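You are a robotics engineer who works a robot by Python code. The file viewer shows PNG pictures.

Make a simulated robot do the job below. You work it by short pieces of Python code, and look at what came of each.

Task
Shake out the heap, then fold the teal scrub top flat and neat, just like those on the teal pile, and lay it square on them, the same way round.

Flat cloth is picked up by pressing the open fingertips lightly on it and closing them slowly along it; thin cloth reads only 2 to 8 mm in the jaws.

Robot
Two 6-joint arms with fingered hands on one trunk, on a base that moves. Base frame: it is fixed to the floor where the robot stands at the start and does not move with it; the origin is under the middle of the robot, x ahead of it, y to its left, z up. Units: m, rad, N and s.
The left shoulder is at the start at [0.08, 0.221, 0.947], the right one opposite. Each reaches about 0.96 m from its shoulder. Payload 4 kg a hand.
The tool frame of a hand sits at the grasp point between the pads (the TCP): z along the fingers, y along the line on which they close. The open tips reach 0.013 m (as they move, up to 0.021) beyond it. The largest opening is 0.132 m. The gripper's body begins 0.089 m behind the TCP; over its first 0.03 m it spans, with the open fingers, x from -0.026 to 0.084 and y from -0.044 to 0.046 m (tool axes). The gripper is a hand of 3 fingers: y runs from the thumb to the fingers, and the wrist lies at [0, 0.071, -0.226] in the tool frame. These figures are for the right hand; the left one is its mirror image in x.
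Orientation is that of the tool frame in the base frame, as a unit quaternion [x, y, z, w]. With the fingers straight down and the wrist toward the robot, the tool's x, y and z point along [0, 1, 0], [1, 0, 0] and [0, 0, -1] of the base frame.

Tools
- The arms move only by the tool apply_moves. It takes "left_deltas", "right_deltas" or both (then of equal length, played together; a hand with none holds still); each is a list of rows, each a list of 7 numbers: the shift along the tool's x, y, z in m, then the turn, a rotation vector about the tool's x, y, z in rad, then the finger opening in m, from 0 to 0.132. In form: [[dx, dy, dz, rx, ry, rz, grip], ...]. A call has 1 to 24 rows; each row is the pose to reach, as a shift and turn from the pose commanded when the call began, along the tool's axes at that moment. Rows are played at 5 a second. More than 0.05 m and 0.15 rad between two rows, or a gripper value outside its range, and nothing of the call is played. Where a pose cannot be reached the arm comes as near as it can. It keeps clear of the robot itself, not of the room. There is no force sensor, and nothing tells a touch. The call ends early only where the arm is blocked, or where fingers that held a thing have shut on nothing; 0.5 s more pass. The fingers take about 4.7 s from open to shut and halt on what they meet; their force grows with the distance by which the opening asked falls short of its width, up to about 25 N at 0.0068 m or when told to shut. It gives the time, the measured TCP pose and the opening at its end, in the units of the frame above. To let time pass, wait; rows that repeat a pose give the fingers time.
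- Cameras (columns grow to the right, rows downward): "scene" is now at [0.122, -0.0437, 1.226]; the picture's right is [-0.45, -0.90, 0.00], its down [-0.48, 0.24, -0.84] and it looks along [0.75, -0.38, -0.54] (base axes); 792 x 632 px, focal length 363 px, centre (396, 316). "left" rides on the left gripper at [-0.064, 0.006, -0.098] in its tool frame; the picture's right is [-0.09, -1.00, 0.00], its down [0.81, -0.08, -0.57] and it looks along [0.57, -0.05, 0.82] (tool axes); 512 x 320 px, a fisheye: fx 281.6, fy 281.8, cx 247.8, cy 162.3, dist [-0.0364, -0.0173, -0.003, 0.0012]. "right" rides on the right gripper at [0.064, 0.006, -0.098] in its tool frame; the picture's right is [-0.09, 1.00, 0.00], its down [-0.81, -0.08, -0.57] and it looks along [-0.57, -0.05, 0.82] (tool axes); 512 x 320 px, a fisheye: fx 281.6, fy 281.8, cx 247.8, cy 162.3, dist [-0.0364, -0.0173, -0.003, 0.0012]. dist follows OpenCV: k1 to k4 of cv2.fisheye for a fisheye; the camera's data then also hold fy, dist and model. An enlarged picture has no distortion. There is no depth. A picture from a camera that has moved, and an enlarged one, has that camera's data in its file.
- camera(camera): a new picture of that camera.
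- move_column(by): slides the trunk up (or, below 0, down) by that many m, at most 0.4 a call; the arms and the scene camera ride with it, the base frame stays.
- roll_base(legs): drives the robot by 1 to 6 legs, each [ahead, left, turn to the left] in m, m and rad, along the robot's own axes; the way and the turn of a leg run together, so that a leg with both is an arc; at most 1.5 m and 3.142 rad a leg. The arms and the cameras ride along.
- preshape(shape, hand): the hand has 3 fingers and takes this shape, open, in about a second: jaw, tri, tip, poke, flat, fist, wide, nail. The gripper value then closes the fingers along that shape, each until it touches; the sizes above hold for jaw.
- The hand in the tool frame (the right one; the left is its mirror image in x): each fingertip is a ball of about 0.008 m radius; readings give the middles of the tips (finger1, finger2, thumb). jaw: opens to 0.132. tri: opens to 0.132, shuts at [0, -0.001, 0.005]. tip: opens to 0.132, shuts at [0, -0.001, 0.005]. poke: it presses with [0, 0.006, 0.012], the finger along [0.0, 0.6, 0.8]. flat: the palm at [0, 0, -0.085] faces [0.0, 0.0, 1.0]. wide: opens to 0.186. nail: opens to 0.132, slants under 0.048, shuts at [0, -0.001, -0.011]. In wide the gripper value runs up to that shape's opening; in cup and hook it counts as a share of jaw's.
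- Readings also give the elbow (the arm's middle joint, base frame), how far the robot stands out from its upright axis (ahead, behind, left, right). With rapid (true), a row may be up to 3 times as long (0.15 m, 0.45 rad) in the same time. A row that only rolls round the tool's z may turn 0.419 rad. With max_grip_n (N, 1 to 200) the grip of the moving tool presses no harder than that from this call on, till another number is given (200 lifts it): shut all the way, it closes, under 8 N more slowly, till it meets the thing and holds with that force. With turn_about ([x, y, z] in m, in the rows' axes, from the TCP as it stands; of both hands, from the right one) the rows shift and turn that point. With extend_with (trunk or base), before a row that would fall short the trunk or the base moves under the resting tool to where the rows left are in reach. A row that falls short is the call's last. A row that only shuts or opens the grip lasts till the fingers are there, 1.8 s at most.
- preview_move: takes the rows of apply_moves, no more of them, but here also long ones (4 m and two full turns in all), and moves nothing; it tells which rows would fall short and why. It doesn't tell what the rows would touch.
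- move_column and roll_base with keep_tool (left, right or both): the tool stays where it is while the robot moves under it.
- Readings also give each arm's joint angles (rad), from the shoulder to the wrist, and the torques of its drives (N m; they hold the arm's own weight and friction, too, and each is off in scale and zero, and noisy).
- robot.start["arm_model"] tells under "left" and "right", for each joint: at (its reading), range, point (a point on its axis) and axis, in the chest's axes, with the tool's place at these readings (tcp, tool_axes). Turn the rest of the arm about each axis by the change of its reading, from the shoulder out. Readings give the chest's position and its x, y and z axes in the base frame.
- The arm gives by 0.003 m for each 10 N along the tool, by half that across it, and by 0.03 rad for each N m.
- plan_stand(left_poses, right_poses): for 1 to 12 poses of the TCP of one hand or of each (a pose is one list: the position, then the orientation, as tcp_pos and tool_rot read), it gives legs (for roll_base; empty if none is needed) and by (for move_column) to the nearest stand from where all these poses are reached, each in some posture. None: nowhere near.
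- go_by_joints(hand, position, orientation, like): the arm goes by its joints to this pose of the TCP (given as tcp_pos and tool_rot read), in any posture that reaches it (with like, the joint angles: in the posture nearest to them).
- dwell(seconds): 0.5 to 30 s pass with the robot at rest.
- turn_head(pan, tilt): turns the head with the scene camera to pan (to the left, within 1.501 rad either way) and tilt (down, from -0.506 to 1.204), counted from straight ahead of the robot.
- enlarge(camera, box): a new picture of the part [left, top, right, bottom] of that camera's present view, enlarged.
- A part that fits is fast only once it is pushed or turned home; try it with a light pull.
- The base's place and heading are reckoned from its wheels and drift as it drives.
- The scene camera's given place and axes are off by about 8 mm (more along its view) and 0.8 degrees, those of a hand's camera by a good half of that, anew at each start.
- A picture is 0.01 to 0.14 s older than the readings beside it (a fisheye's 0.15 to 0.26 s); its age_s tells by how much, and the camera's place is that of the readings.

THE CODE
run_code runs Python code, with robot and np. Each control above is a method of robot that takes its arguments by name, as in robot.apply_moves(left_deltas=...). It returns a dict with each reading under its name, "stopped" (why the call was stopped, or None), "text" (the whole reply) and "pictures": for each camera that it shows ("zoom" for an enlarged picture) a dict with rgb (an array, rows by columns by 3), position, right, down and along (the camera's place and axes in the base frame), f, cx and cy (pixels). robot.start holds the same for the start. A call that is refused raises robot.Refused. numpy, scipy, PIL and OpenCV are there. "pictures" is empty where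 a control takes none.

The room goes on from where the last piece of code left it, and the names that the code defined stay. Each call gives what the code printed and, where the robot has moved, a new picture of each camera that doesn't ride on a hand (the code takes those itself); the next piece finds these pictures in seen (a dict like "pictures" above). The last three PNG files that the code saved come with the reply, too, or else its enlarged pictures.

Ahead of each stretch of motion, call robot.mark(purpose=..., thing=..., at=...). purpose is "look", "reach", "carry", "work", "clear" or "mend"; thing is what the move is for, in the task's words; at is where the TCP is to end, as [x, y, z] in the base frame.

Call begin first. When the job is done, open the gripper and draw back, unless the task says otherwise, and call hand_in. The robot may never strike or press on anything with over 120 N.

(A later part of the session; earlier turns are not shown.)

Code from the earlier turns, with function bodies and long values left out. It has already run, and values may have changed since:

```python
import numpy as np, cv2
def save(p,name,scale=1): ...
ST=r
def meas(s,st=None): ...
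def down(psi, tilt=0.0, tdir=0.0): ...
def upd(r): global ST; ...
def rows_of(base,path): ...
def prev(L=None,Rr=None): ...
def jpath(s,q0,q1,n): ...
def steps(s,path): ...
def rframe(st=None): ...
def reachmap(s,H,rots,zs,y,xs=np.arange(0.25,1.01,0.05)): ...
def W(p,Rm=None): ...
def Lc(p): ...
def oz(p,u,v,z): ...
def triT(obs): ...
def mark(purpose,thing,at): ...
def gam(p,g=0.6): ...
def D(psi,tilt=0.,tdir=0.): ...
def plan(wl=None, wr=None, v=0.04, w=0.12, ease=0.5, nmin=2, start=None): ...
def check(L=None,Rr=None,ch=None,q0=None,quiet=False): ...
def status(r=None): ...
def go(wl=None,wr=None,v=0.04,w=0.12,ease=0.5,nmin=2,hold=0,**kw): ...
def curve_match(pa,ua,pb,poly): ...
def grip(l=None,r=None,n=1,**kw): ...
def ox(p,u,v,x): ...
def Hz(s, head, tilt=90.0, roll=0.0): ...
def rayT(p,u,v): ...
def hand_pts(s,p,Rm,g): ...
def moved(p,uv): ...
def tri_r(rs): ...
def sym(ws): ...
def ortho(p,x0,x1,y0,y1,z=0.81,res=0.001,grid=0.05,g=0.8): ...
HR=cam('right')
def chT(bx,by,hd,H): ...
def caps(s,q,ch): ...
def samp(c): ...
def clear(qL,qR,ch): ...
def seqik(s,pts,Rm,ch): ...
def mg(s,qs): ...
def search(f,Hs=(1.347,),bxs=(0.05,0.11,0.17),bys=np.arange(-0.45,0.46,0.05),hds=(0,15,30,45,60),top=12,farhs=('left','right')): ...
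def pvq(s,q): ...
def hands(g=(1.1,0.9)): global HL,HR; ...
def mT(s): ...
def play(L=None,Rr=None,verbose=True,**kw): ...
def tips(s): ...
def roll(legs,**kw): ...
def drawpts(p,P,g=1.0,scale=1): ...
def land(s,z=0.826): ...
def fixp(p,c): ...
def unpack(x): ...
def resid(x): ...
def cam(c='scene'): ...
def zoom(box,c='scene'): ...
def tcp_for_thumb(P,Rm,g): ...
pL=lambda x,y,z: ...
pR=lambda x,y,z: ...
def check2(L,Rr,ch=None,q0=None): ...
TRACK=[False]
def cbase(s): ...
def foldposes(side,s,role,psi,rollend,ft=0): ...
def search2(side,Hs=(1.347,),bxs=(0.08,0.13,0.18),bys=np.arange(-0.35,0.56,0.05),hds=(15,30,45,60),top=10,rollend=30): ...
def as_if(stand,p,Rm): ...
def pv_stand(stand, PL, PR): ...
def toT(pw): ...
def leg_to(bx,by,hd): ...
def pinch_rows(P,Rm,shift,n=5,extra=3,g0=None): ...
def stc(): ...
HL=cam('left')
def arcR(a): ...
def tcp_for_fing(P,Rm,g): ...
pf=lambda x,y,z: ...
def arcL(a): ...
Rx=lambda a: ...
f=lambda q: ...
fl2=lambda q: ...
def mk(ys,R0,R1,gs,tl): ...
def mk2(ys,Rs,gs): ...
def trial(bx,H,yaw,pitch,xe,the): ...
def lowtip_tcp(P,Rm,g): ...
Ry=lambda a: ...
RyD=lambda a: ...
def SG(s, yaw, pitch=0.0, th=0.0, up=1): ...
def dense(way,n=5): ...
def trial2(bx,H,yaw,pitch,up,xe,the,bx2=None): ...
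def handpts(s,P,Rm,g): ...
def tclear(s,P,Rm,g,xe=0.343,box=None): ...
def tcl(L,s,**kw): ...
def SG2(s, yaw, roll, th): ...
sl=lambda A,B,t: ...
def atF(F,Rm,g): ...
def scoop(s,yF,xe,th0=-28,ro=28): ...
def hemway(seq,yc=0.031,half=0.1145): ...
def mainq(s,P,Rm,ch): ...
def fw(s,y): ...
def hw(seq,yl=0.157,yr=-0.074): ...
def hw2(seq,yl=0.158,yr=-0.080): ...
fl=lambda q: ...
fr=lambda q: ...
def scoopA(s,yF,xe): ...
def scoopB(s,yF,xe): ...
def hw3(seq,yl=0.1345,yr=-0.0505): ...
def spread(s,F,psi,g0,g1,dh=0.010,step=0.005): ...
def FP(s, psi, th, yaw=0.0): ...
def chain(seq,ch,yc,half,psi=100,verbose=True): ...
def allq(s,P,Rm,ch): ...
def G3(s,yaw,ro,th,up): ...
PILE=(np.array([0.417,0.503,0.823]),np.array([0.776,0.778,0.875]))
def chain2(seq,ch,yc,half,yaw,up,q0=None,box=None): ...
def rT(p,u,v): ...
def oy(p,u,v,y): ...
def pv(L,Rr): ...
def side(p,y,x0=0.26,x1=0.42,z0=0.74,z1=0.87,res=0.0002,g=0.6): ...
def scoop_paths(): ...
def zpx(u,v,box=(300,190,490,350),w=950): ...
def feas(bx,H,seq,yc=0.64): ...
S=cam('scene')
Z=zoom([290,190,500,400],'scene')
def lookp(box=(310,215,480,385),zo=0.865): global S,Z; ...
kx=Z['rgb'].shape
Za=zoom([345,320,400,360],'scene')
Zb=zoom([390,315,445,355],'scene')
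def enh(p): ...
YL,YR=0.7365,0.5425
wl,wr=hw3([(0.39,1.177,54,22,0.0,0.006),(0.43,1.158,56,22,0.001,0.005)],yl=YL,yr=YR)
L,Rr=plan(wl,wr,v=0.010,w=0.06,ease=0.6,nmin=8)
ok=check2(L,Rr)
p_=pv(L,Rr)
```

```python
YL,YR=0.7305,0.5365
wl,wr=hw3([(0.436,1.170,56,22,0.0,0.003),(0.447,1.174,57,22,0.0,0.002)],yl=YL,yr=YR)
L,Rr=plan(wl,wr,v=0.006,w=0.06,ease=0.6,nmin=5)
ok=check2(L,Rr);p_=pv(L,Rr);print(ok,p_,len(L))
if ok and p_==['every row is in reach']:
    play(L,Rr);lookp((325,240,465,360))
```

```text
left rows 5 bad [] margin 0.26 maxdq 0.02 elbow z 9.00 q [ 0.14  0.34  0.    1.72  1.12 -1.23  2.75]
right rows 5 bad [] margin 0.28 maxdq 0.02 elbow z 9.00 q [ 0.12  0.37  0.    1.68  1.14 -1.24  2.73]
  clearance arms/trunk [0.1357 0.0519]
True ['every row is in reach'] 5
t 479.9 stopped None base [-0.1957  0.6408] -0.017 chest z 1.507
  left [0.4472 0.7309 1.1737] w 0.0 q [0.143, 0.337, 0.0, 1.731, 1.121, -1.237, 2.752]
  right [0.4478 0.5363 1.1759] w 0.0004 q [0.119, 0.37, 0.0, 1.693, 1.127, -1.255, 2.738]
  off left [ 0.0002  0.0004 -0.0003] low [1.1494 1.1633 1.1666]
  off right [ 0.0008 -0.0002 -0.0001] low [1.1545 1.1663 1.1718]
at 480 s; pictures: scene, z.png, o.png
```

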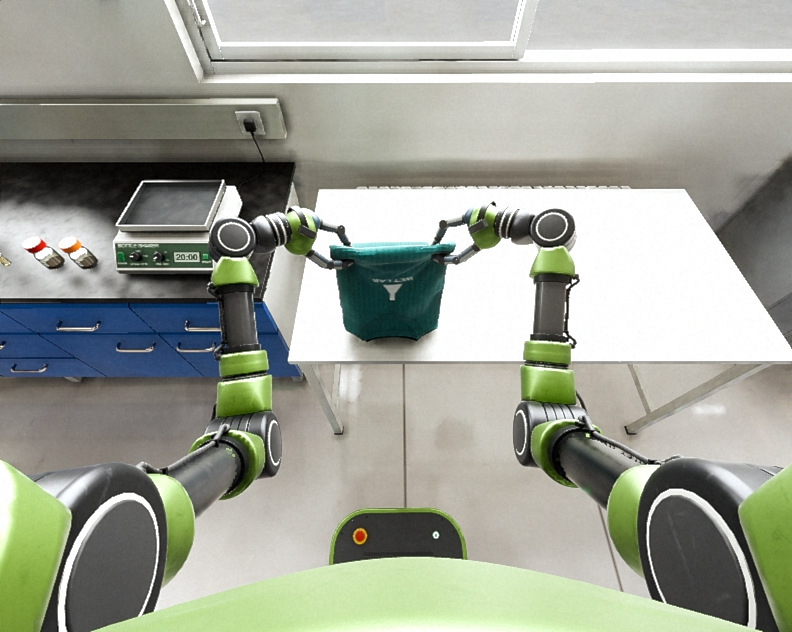

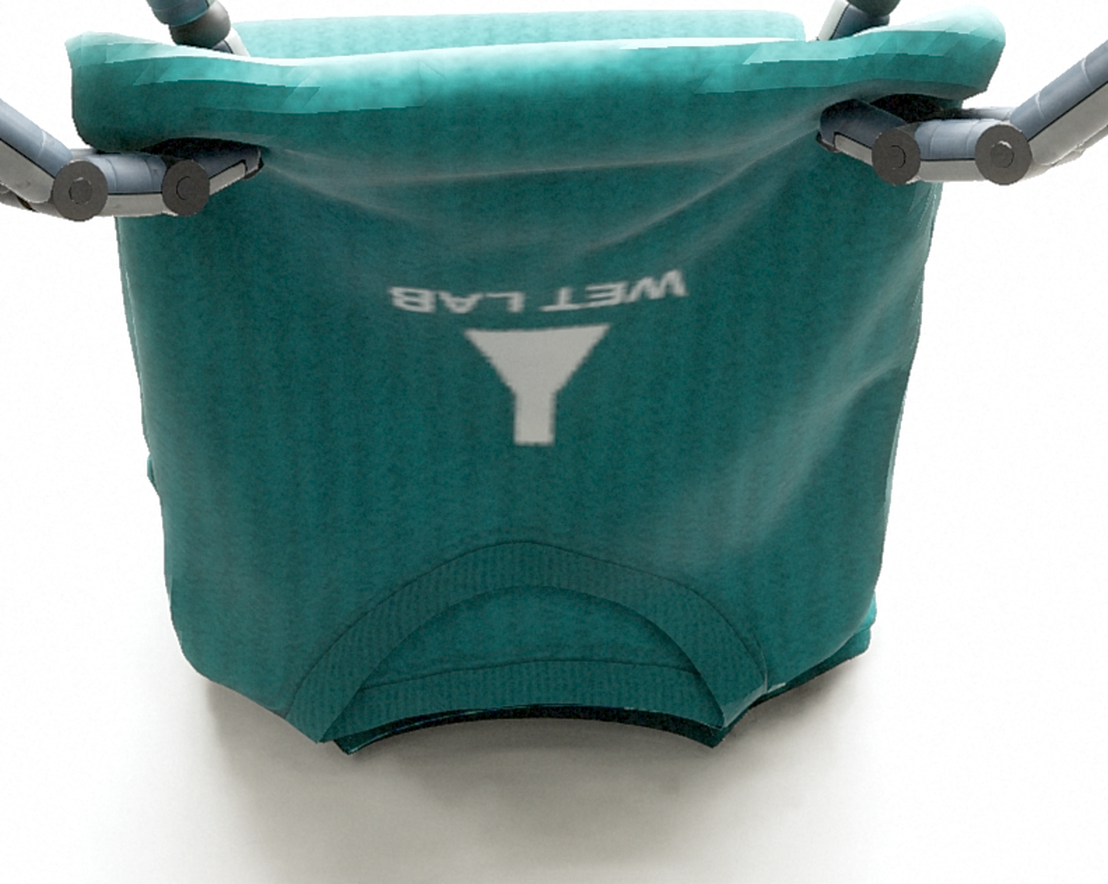

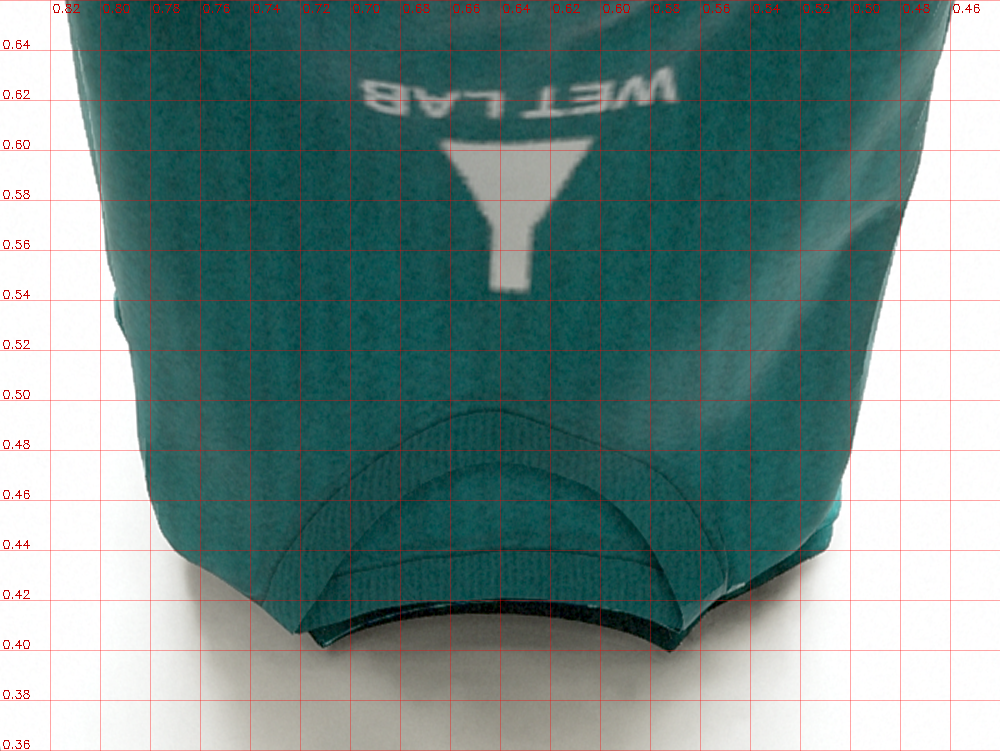

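```python
YL,YR=0.7305,0.5365
wl,wr=hw3([(0.460,1.178,57,22,0.0,0.001),(0.474,1.174,58,22,0.0,0.0)],yl=YL,yr=YR)
L,Rr=plan(wl,wr,v=0.007,w=0.06,ease=0.6,nmin=5)
ok=check2(L,Rr);p_=pv(L,Rr);print(ok,p_,len(L))
if ok and p_==['every row is in reach']:
    play(L,Rr);lookp((325,240,465,360))
```

```text
left rows 5 bad [] margin 0.26 maxdq 0.03 elbow z 9.00 q [ 0.13  0.41  0.    1.62  1.12 -1.22  2.73]
right rows 5 bad [] margin 0.27 maxdq 0.03 elbow z 9.00 q [ 0.11  0.44  0.    1.57  1.14 -1.23  2.71]
  clearance arms/trunk [0.1362 0.0583]
True ['every row is in reach'] 5
t 482.3 stopped None base [-0.1957  0.6408] -0.017 chest z 1.507
  left [0.4742 0.7306 1.1738] w 0.0 q [0.133, 0.408, 0.0, 1.632, 1.108, -1.225, 2.744]
  right [0.4739 0.537  1.1741] w 0.0004 q [0.113, 0.436, 0.0, 1.583, 1.141, -1.236, 2.709]
  off left [ 0.0002  0.0001 -0.0002] low [1.1496 1.1636 1.1665]
  off right [-0.0001  0.0005  0.0001] low [1.1527 1.1647 1.17  ]
at 483 s; pictures: scene, z.png, o.png
```

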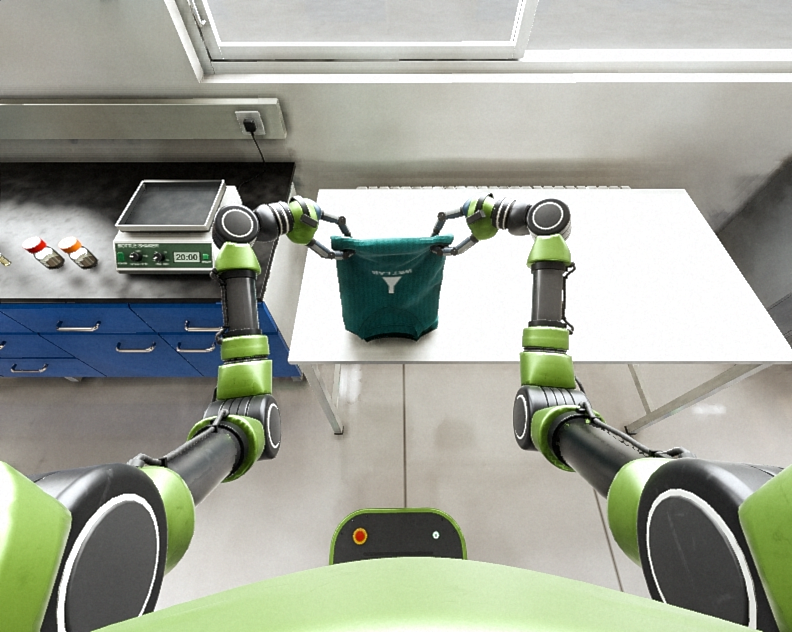

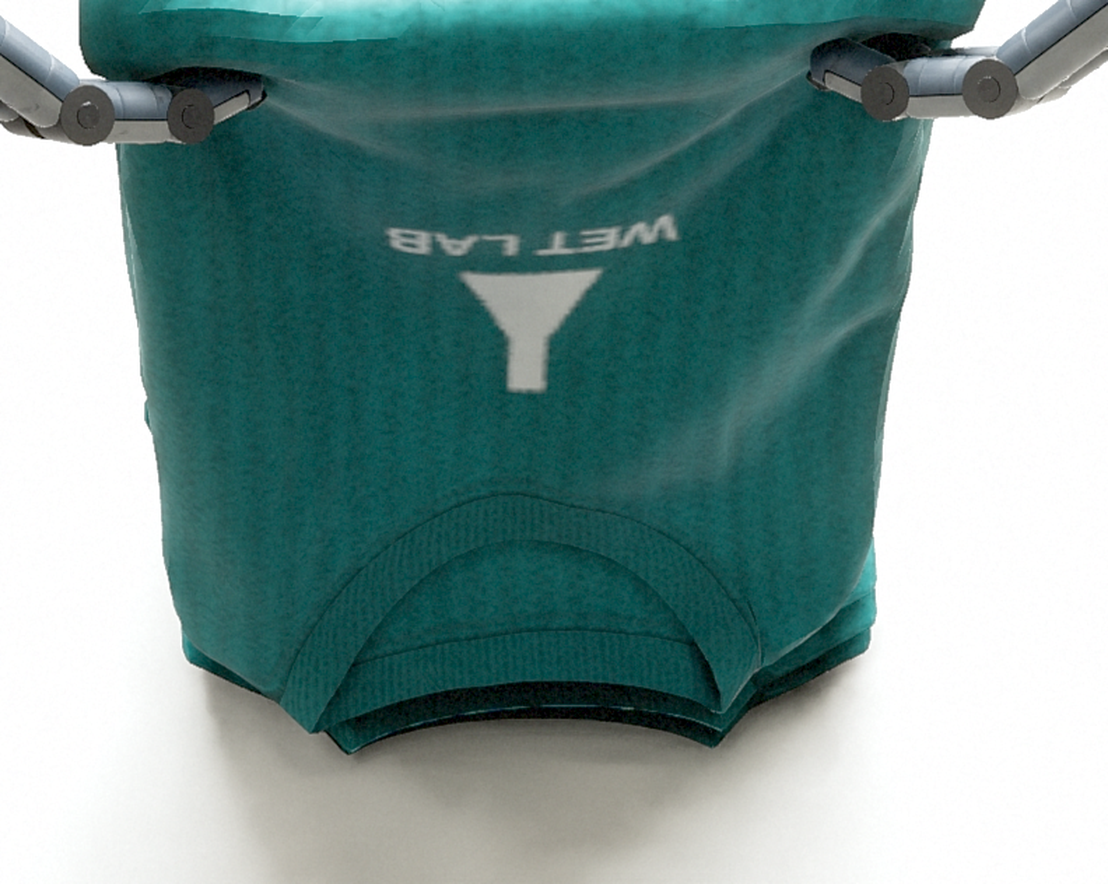

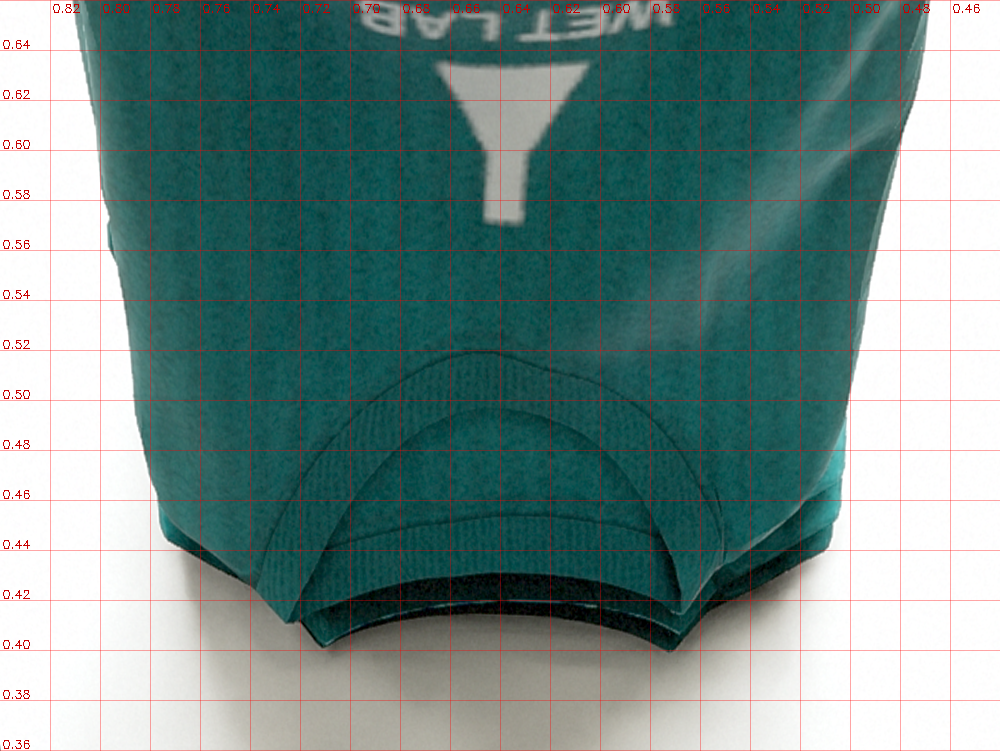

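```python
YL,YR=0.7305,0.5365
wl,wr=hw3([(0.49,1.171,58,22,0.0,0.0),(0.508,1.164,59,22,0.0,-0.001)],yl=YL,yr=YR)
L,Rr=plan(wl,wr,v=0.008,w=0.06,ease=0.6,nmin=5)
ok=check2(L,Rr);p_=pv(L,Rr);print(ok,p_,len(L))
if ok and p_==['every row is in reach']:
    play(L,Rr);lookp((325,235,465,355))
```

```text
left rows 6 bad [] margin 0.28 maxdq 0.04 elbow z 9.00 q [ 0.13  0.5   0.    1.45  1.13 -1.19  2.68]
right rows 6 bad [] margin 0.31 maxdq 0.04 elbow z 9.00 q [ 0.1   0.53  0.    1.4   1.15 -1.19  2.64]
  clearance arms/trunk [0.136  0.0652]
True ['every row is in reach'] 6
t 486.7 stopped None base [-0.1957  0.6408] -0.017 chest z 1.507
  left [0.5075 0.7305 1.1637] w 0.0 q [0.127, 0.492, 0.0, 1.47, 1.131, -1.192, 2.683]
  right [0.5076 0.5364 1.1631] w 0.0004 q [0.103, 0.525, 0.0, 1.415, 1.145, -1.206, 2.658]
  off left [-0.0005 -0.     -0.0003] low [1.1395 1.1537 1.1563]
  off right [-0.0004 -0.0001  0.0001] low [1.1416 1.154  1.1587]
at 487 s; pictures: scene, z.png, o.png
```

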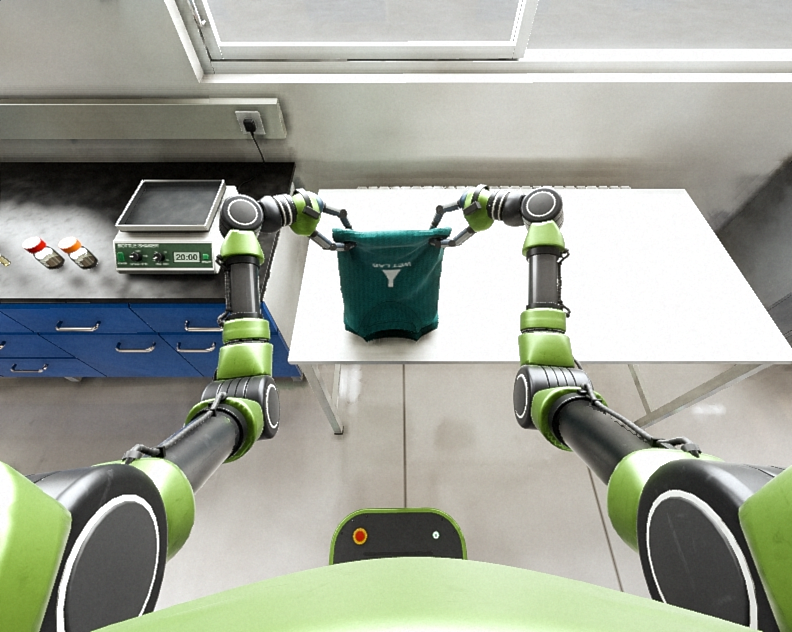

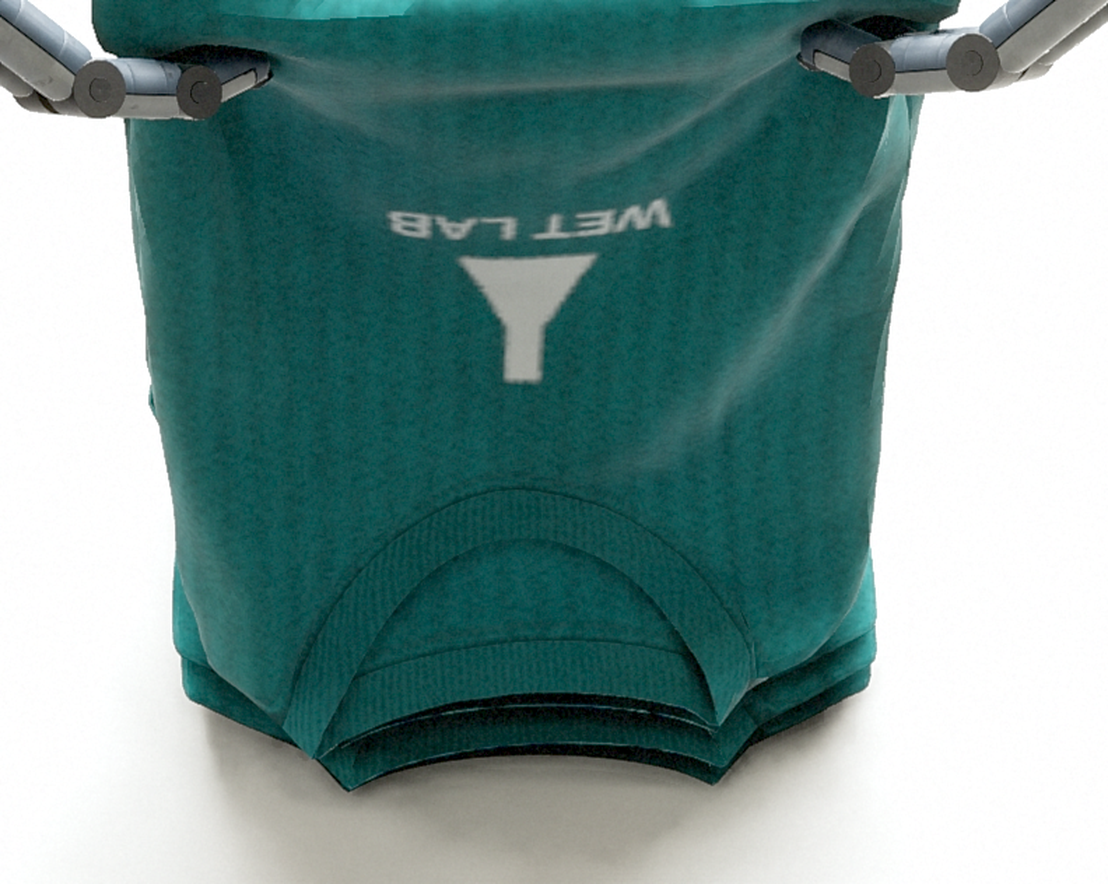

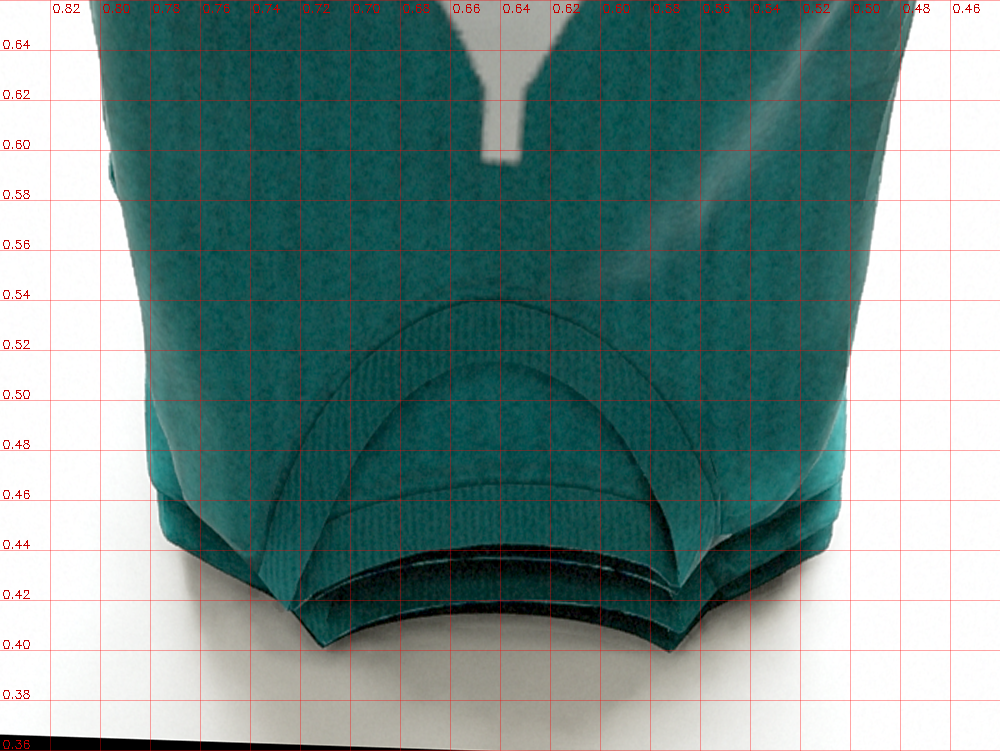

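```python
YL,YR=0.7315,0.5375
wl,wr=hw3([(0.53,1.137,61,22,0.0,-0.001),(0.56,1.098,64,22,0.001,-0.001)],yl=YL,yr=YR)
L,Rr=plan(wl,wr,v=0.012,w=0.06,ease=0.6,nmin=7)
ok=check2(L,Rr);p_=pv(L,Rr);print(ok,p_,len(L))
for bx in (-0.1,0.0,0.06,0.11):
    print(bx,*[[float(v) for v in a] for a in feas(bx,1.507,[(0.56,1.098,64,22),(0.62,1.035,72,21),(0.683,0.965,84,19),(0.725,0.912,95,16),(0.75,0.912,95,16),(0.75,0.912,105,16)])])
```

```text
left rows 9 bad [] margin 0.34 maxdq 0.07 elbow z 9.00 q [ 0.12  0.67  0.    0.98  1.21 -1.1   2.46]
right rows 9 bad [] margin 0.37 maxdq 0.07 elbow z 9.00 q [ 0.09  0.72  0.    0.89  1.24 -1.1   2.41]
  clearance arms/trunk [0.1362 0.0739]
True ['every row is in reach'] 9
-0.1 [0.37, 0.55, -1.0, -1.0, -1.0, -1.0] [0.062, 0.088, -1.0, -1.0, -1.0, -1.0]
0.0 [0.28, 0.35, 0.54, -1.0, -1.0, -1.0] [0.04, 0.054, 0.091, -1.0, -1.0, -1.0]
0.06 [0.26, 0.3, 0.36, -1.0, -1.0, -1.0] [0.022, 0.04, 0.064, -1.0, -1.0, -1.0]
0.11 [0.27, 0.28, 0.29, 0.36, 0.39, -1.0] [0.013, 0.026, 0.048, 0.075, 0.093, -1.0]
at 489 s; pictures: scene
```

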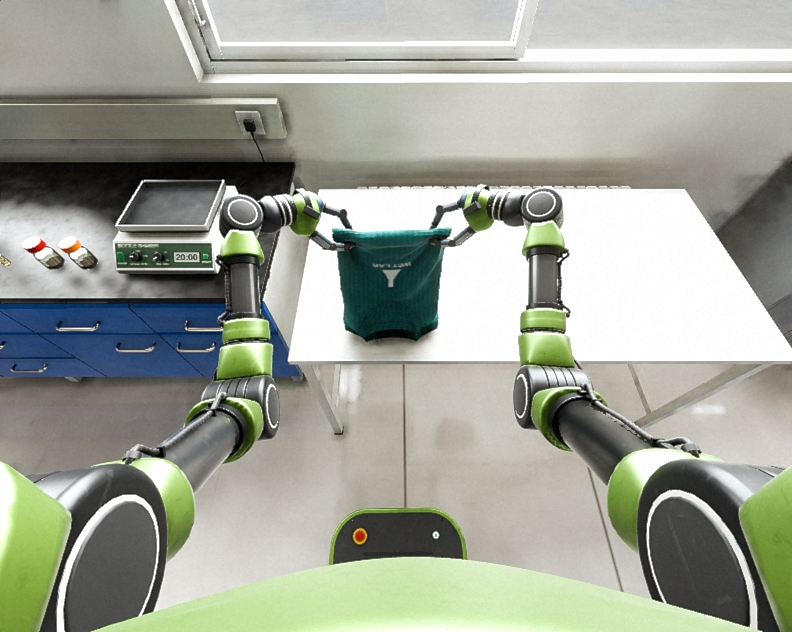

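```python
print('foot',oz(S,343,434,0.0),oz(S,334,434,0.0))
play(L,Rr);lookp((325,235,465,355))
```

```text
foot [0.386  0.8856 0.    ] [0.3875 0.9286 0.    ]
t 493.4 stopped None base [-0.1957  0.6408] -0.017 chest z 1.507
  left [0.5599 0.7311 1.0983] w 0.0 q [0.119, 0.665, 0.0, 1.002, 1.21, -1.107, 2.478]
  right [0.5615 0.5369 1.0969] w 0.0004 q [0.091, 0.71, 0.0, 0.918, 1.232, -1.107, 2.429]
  off left [-0.0001 -0.0004  0.0003] low [1.0743 1.0897 1.0903]
  off right [ 0.0005 -0.0006 -0.0001] low [1.0753 1.0887 1.0918]
at 494 s; pictures: scene, z.png, o.png
```

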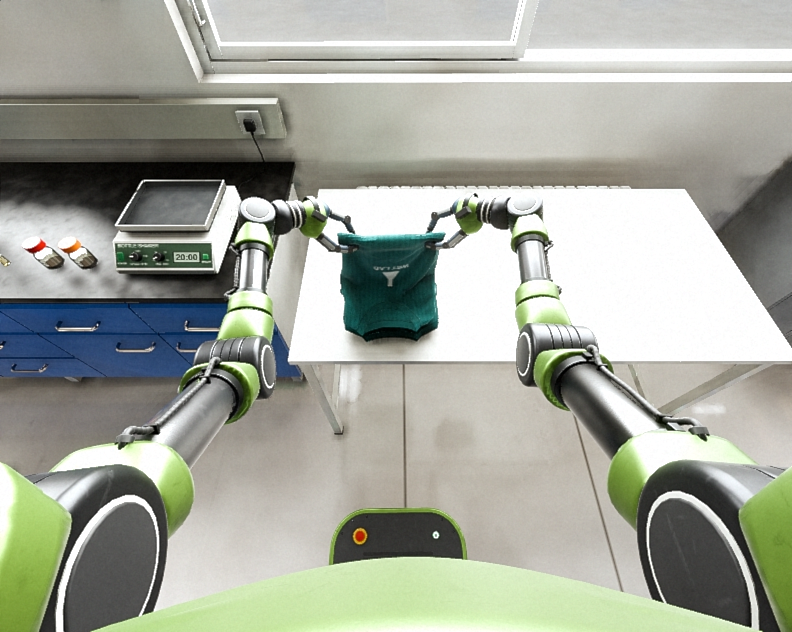

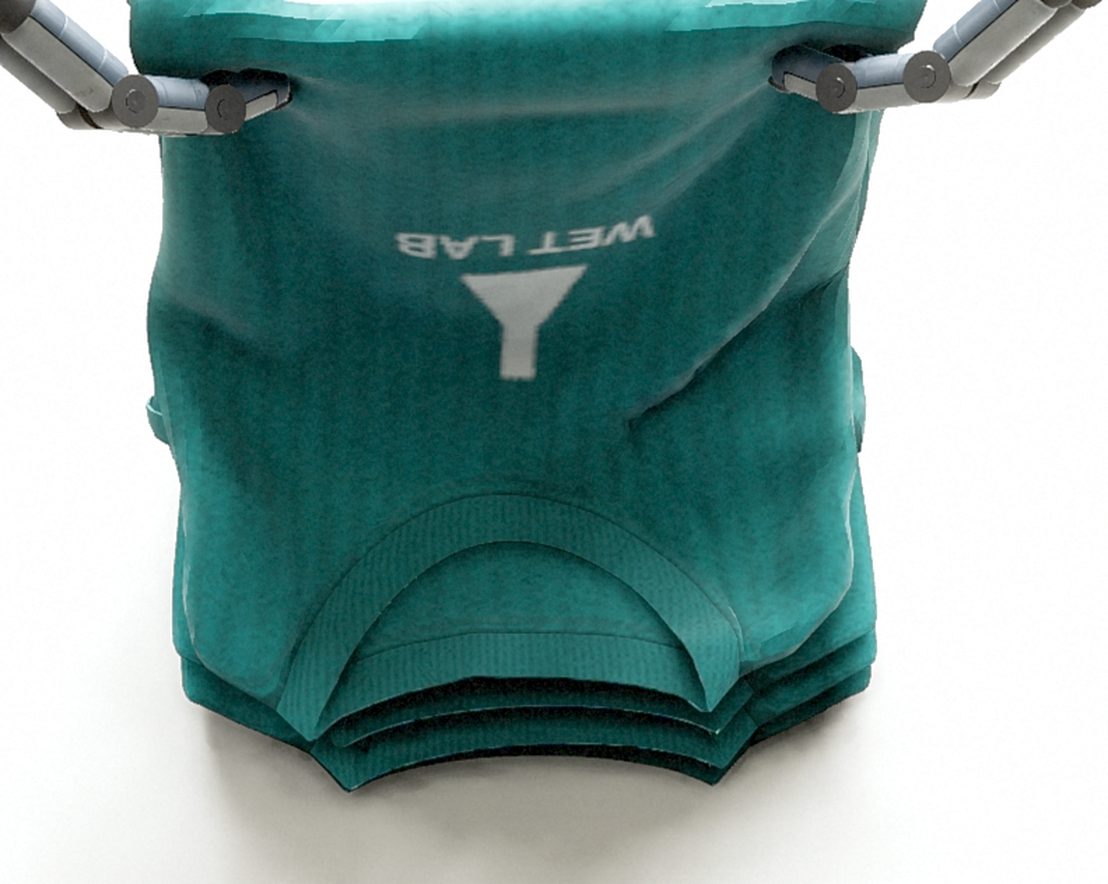

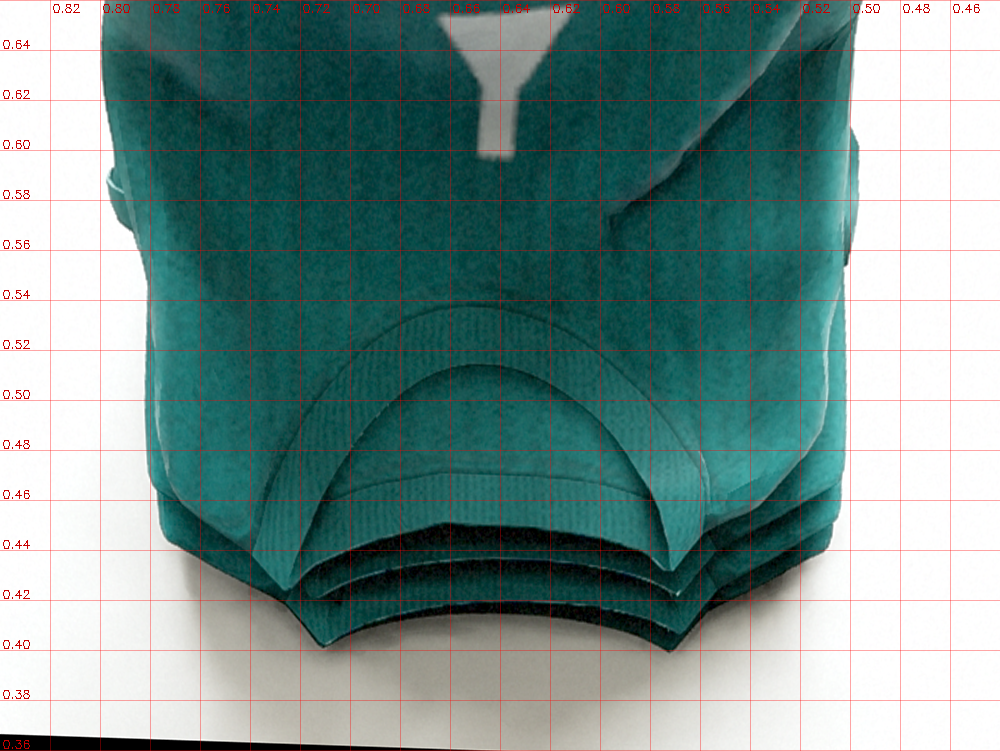

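```python
roll([leg_to(0.125,0.625,0)],keep_tool='both');TRACK[0]=False
print(ST['text'][:300])
S=cam('scene');hands()
Z=zoom([300,290,490,450],'scene');save(gam(Z,0.6),'z.png',1.4)
im=ortho(S,0.36,0.86,0.40,0.88,z=0.865,res=0.0005,grid=0.02,g=0.6);save(im,'o.png',1.0)
```

```text
t 501.3 stopped None base [0.1346 0.6242] -0.007 chest z 1.507
  left [0.5681 0.7298 1.0987] w 0.0 q [0.255, -0.185, 0.0, 2.154, 1.162, -1.361, 2.721]
  right [0.5694 0.5357 1.0974] w 0.0004 q [0.173, -0.192, 0.0, 2.157, 1.126, -1.297, 2.744]
clock: 501.3
left_tcp_pos: [0.7075, 0.1617, 1.0987]
left_tool_rot: [-0.339, 0.858, -0.321, -0.216]
left_width: 0.0
left_shape: jaw
left_fingertips: [[-0.0116, 0.0115, 0.0065], [0.0124, 0.0098, 0.0055], [-0.0003, -0.0091, 0.0051]]
left_joint angles: [0.255, -0.185, 0.0, 2.154, 1.162, -1.361, 2.721]
l
at 501 s; pictures: scene, hands.png, z.png, o.png
```

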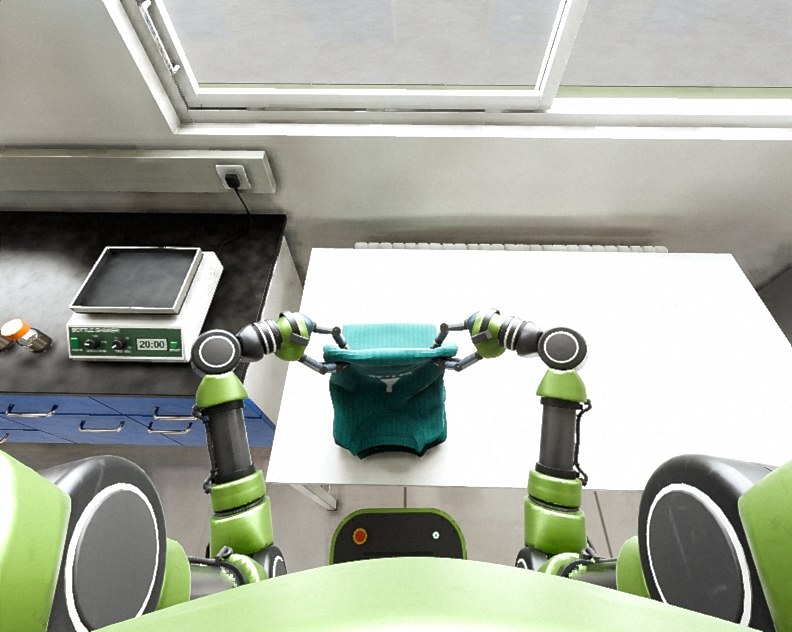

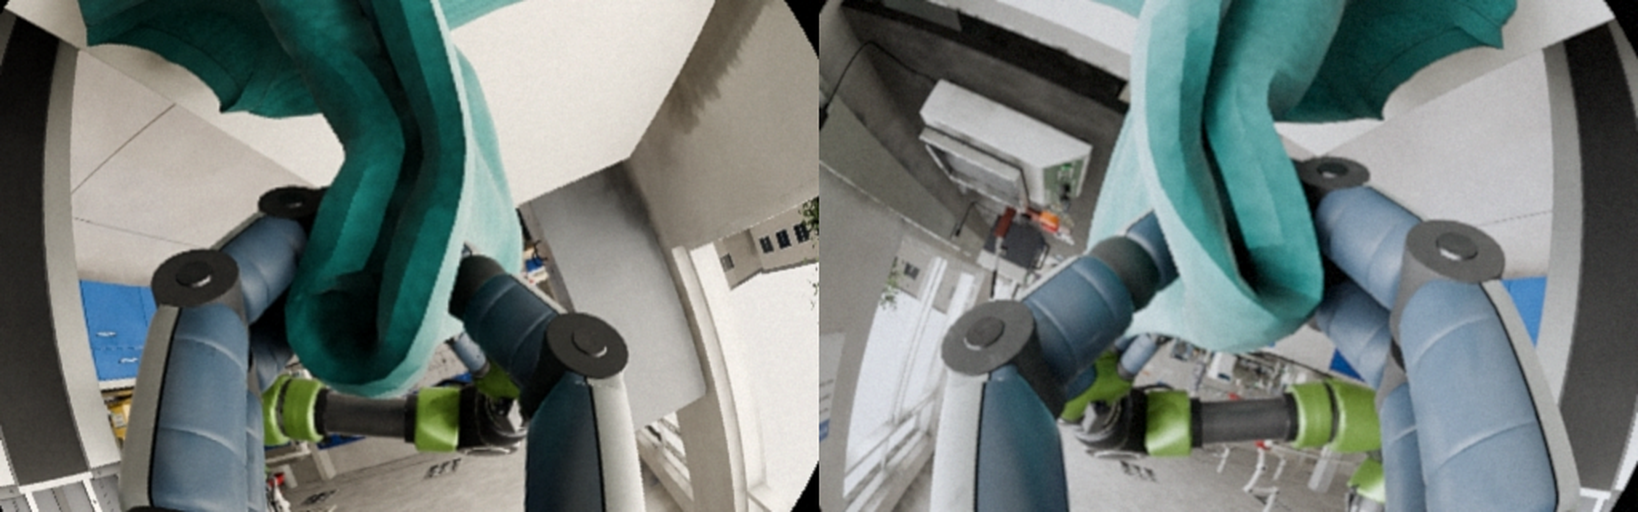

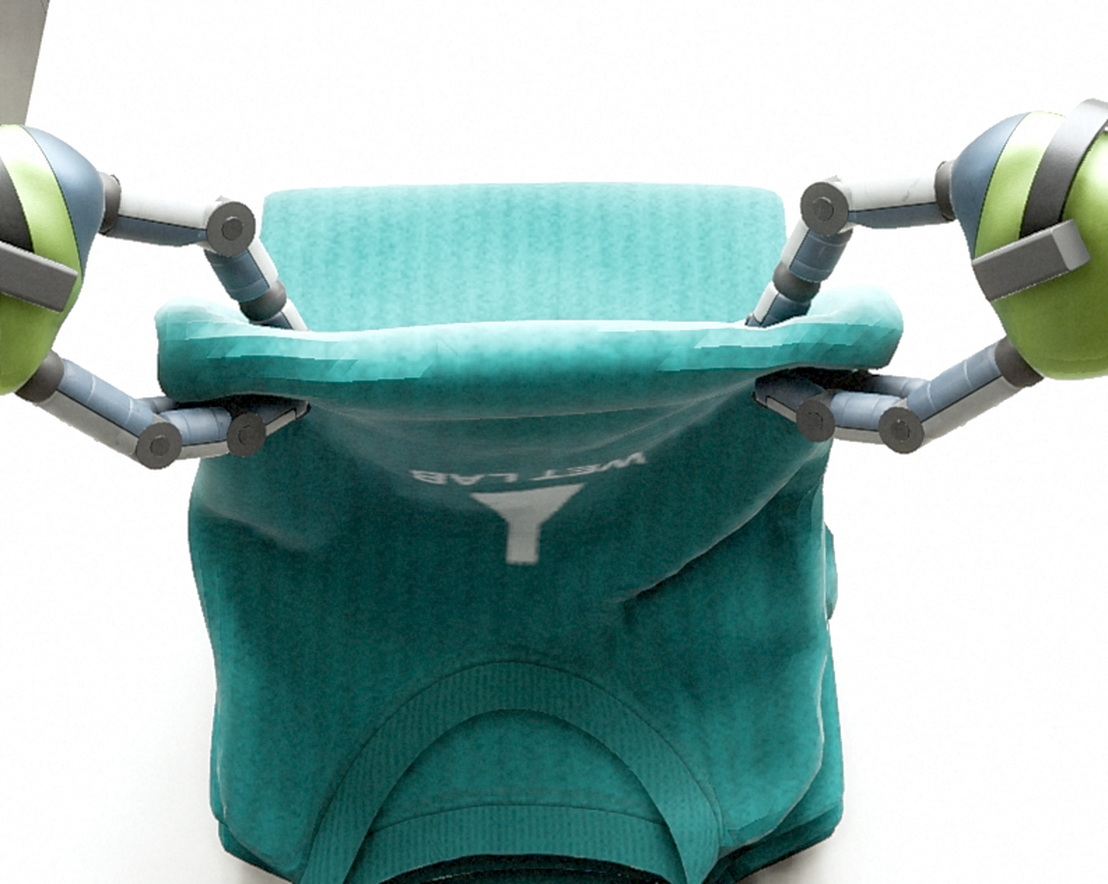

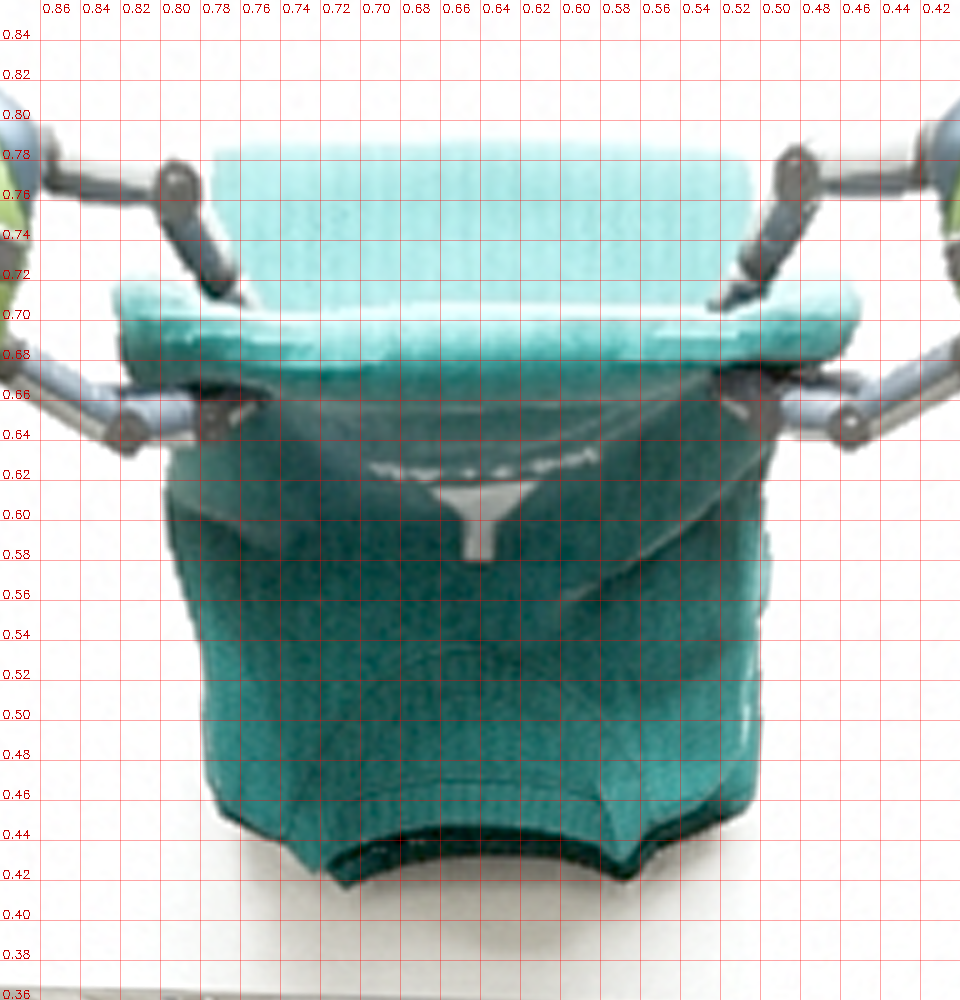

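```python
YL,YR=0.7365,0.5420
wl,wr=hw3([(0.632,1.036,74,21,0.002,0.0),(0.692,0.968,87,19,0.003,0.0),(0.714,0.941,94,17,0.003,0.0)],yl=YL,yr=YR)
L,Rr=plan(wl,wr,v=0.018,w=0.08,ease=0.6,nmin=9)
ok=check2(L,Rr);p_=pv(L,Rr);print(ok,p_,len(L),tcl(L,'left',box=PILE),tcl(L,'left'))
def lookq():
    global S,Z
    S=cam('scene');hands()
    Z=zoom([300,305,490,470],'scene');save(gam(Z,0.7),'z.png',1.4)
    im=ortho(Z,0.38,0.84,0.42,0.86,z=0.875,res=0.0005,grid=0.02,g=0.7);save(im,'o.png',1.1)
if ok and p_==['every row is in reach']:
    play(L,Rr);lookq()
```

```text
left rows 13 bad [] margin 0.22 maxdq 0.11 elbow z 1.13 q [ 0.16  0.36  0.    1.08  1.03 -1.21  2.78]
right rows 13 bad [] margin 0.19 maxdq 0.11 elbow z 1.13 q [ 0.09  0.36  0.    1.08  1.03 -1.15  2.82]
  clearance arms/trunk [0.1363 0.0103]
True ['every row is in reach'] 13 ((0.0461, 12), 12) ((0.0956, 5), 12)
t 505.3 stopped None base [0.1346 0.6242] -0.007 chest z 1.507
  left [0.7134 0.7365 0.9412] w 0.0 q [0.166, 0.339, 0.0, 1.115, 1.03, -1.22, 2.794]
  right [0.7177 0.5417 0.9405] w 0.0004 q [0.086, 0.346, 0.0, 1.107, 1.021, -1.159, 2.827]
  off left [-0.0006  0.      0.0002] low [0.9209 0.9401 0.9292]
  off right [ 0.0007 -0.0003 -0.0005] low [0.9203 0.9392 0.9299]
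at 505 s; pictures: scene, hands.png, z.png, o.png
```

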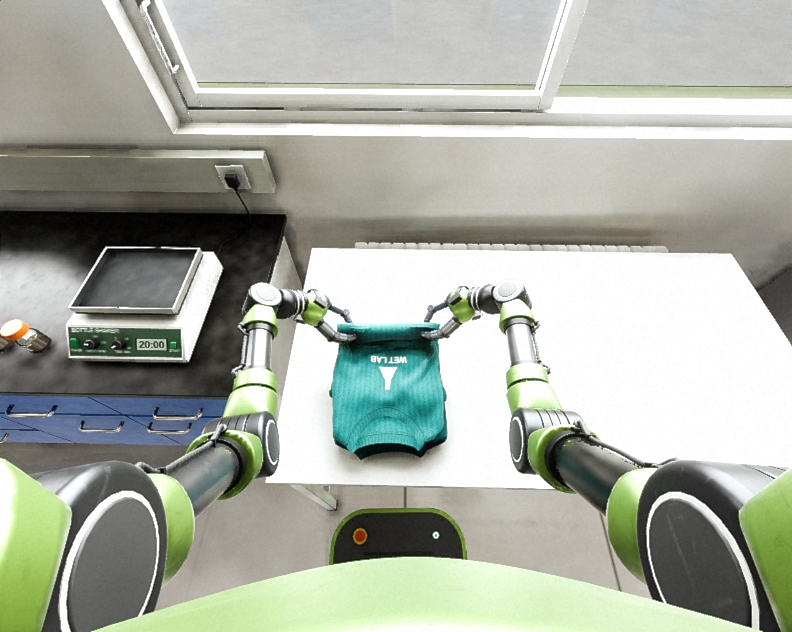

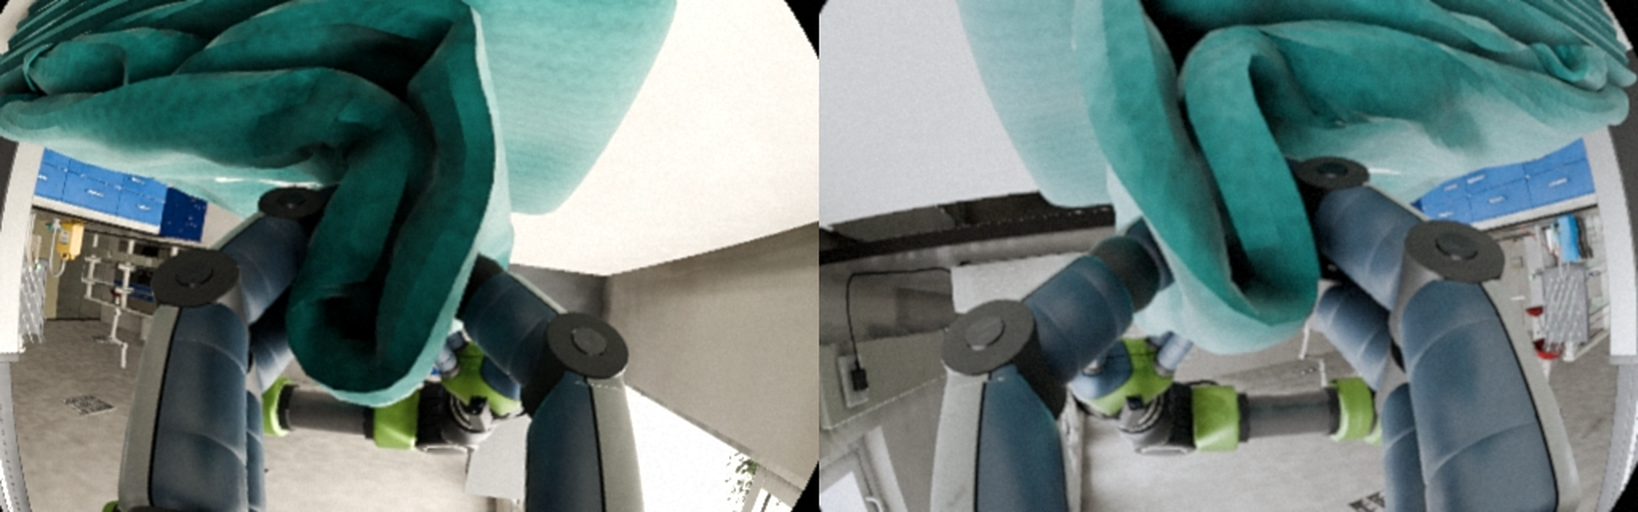

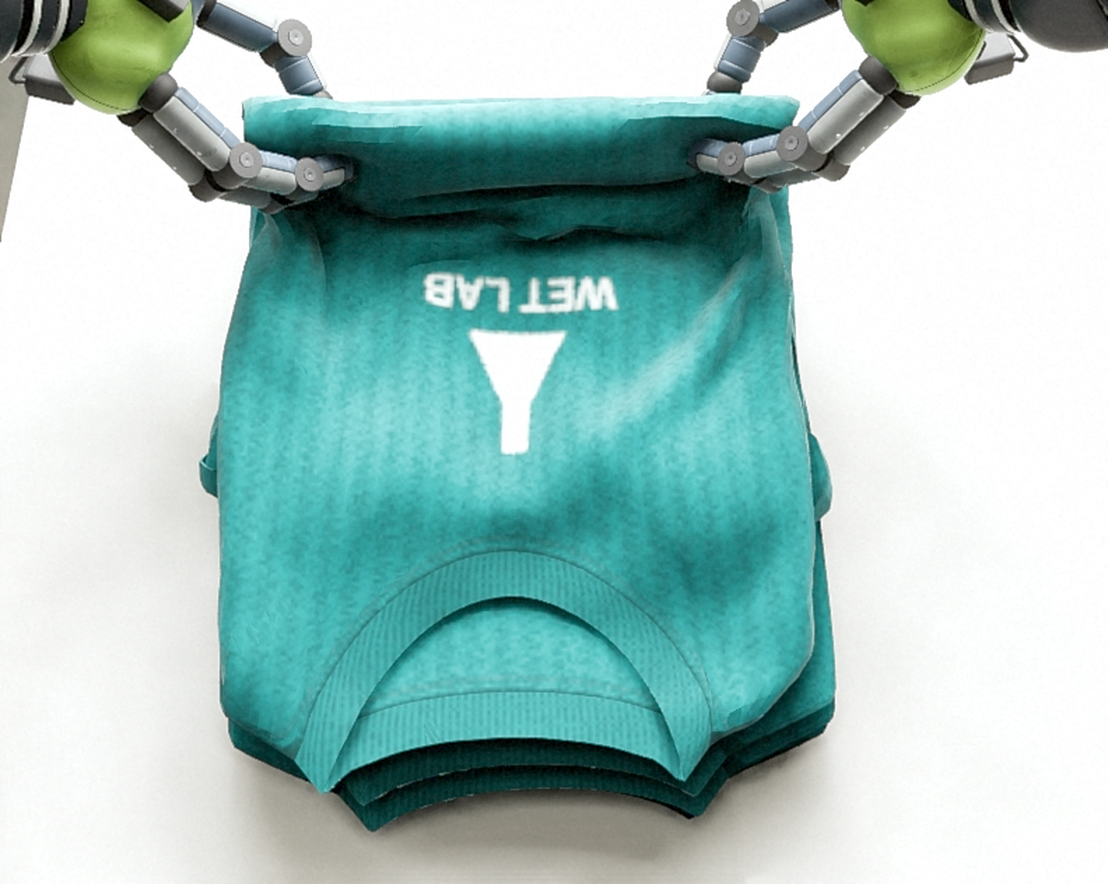

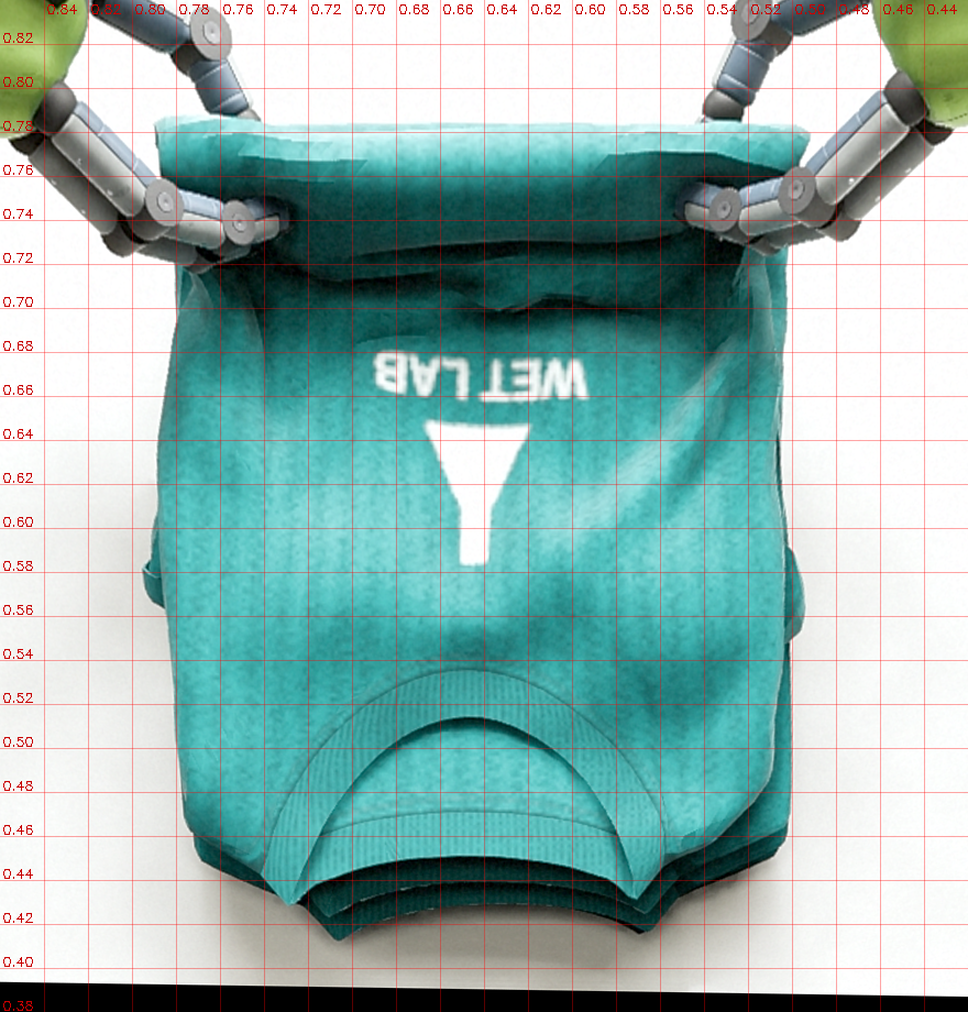

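```python
ZL=zoom([0,0,200,160],'left');ZR=zoom([312,0,512,160],'right')
print(ZL['rgb'].shape)
save(np.hstack([gam(ZL,0.6),gam(ZR,0.55)]),'zh.png',1.7)
save(np.vstack([side(HL,0.778,0.42,0.82,0.82,0.98,0.0003),side(HR,0.503,0.42,0.82,0.82,0.98,0.0003,g=0.55)]),'side.png',1.0)
```

```text
(512, 512, 3)
at 505 s; pictures: zh.png, side.png
```

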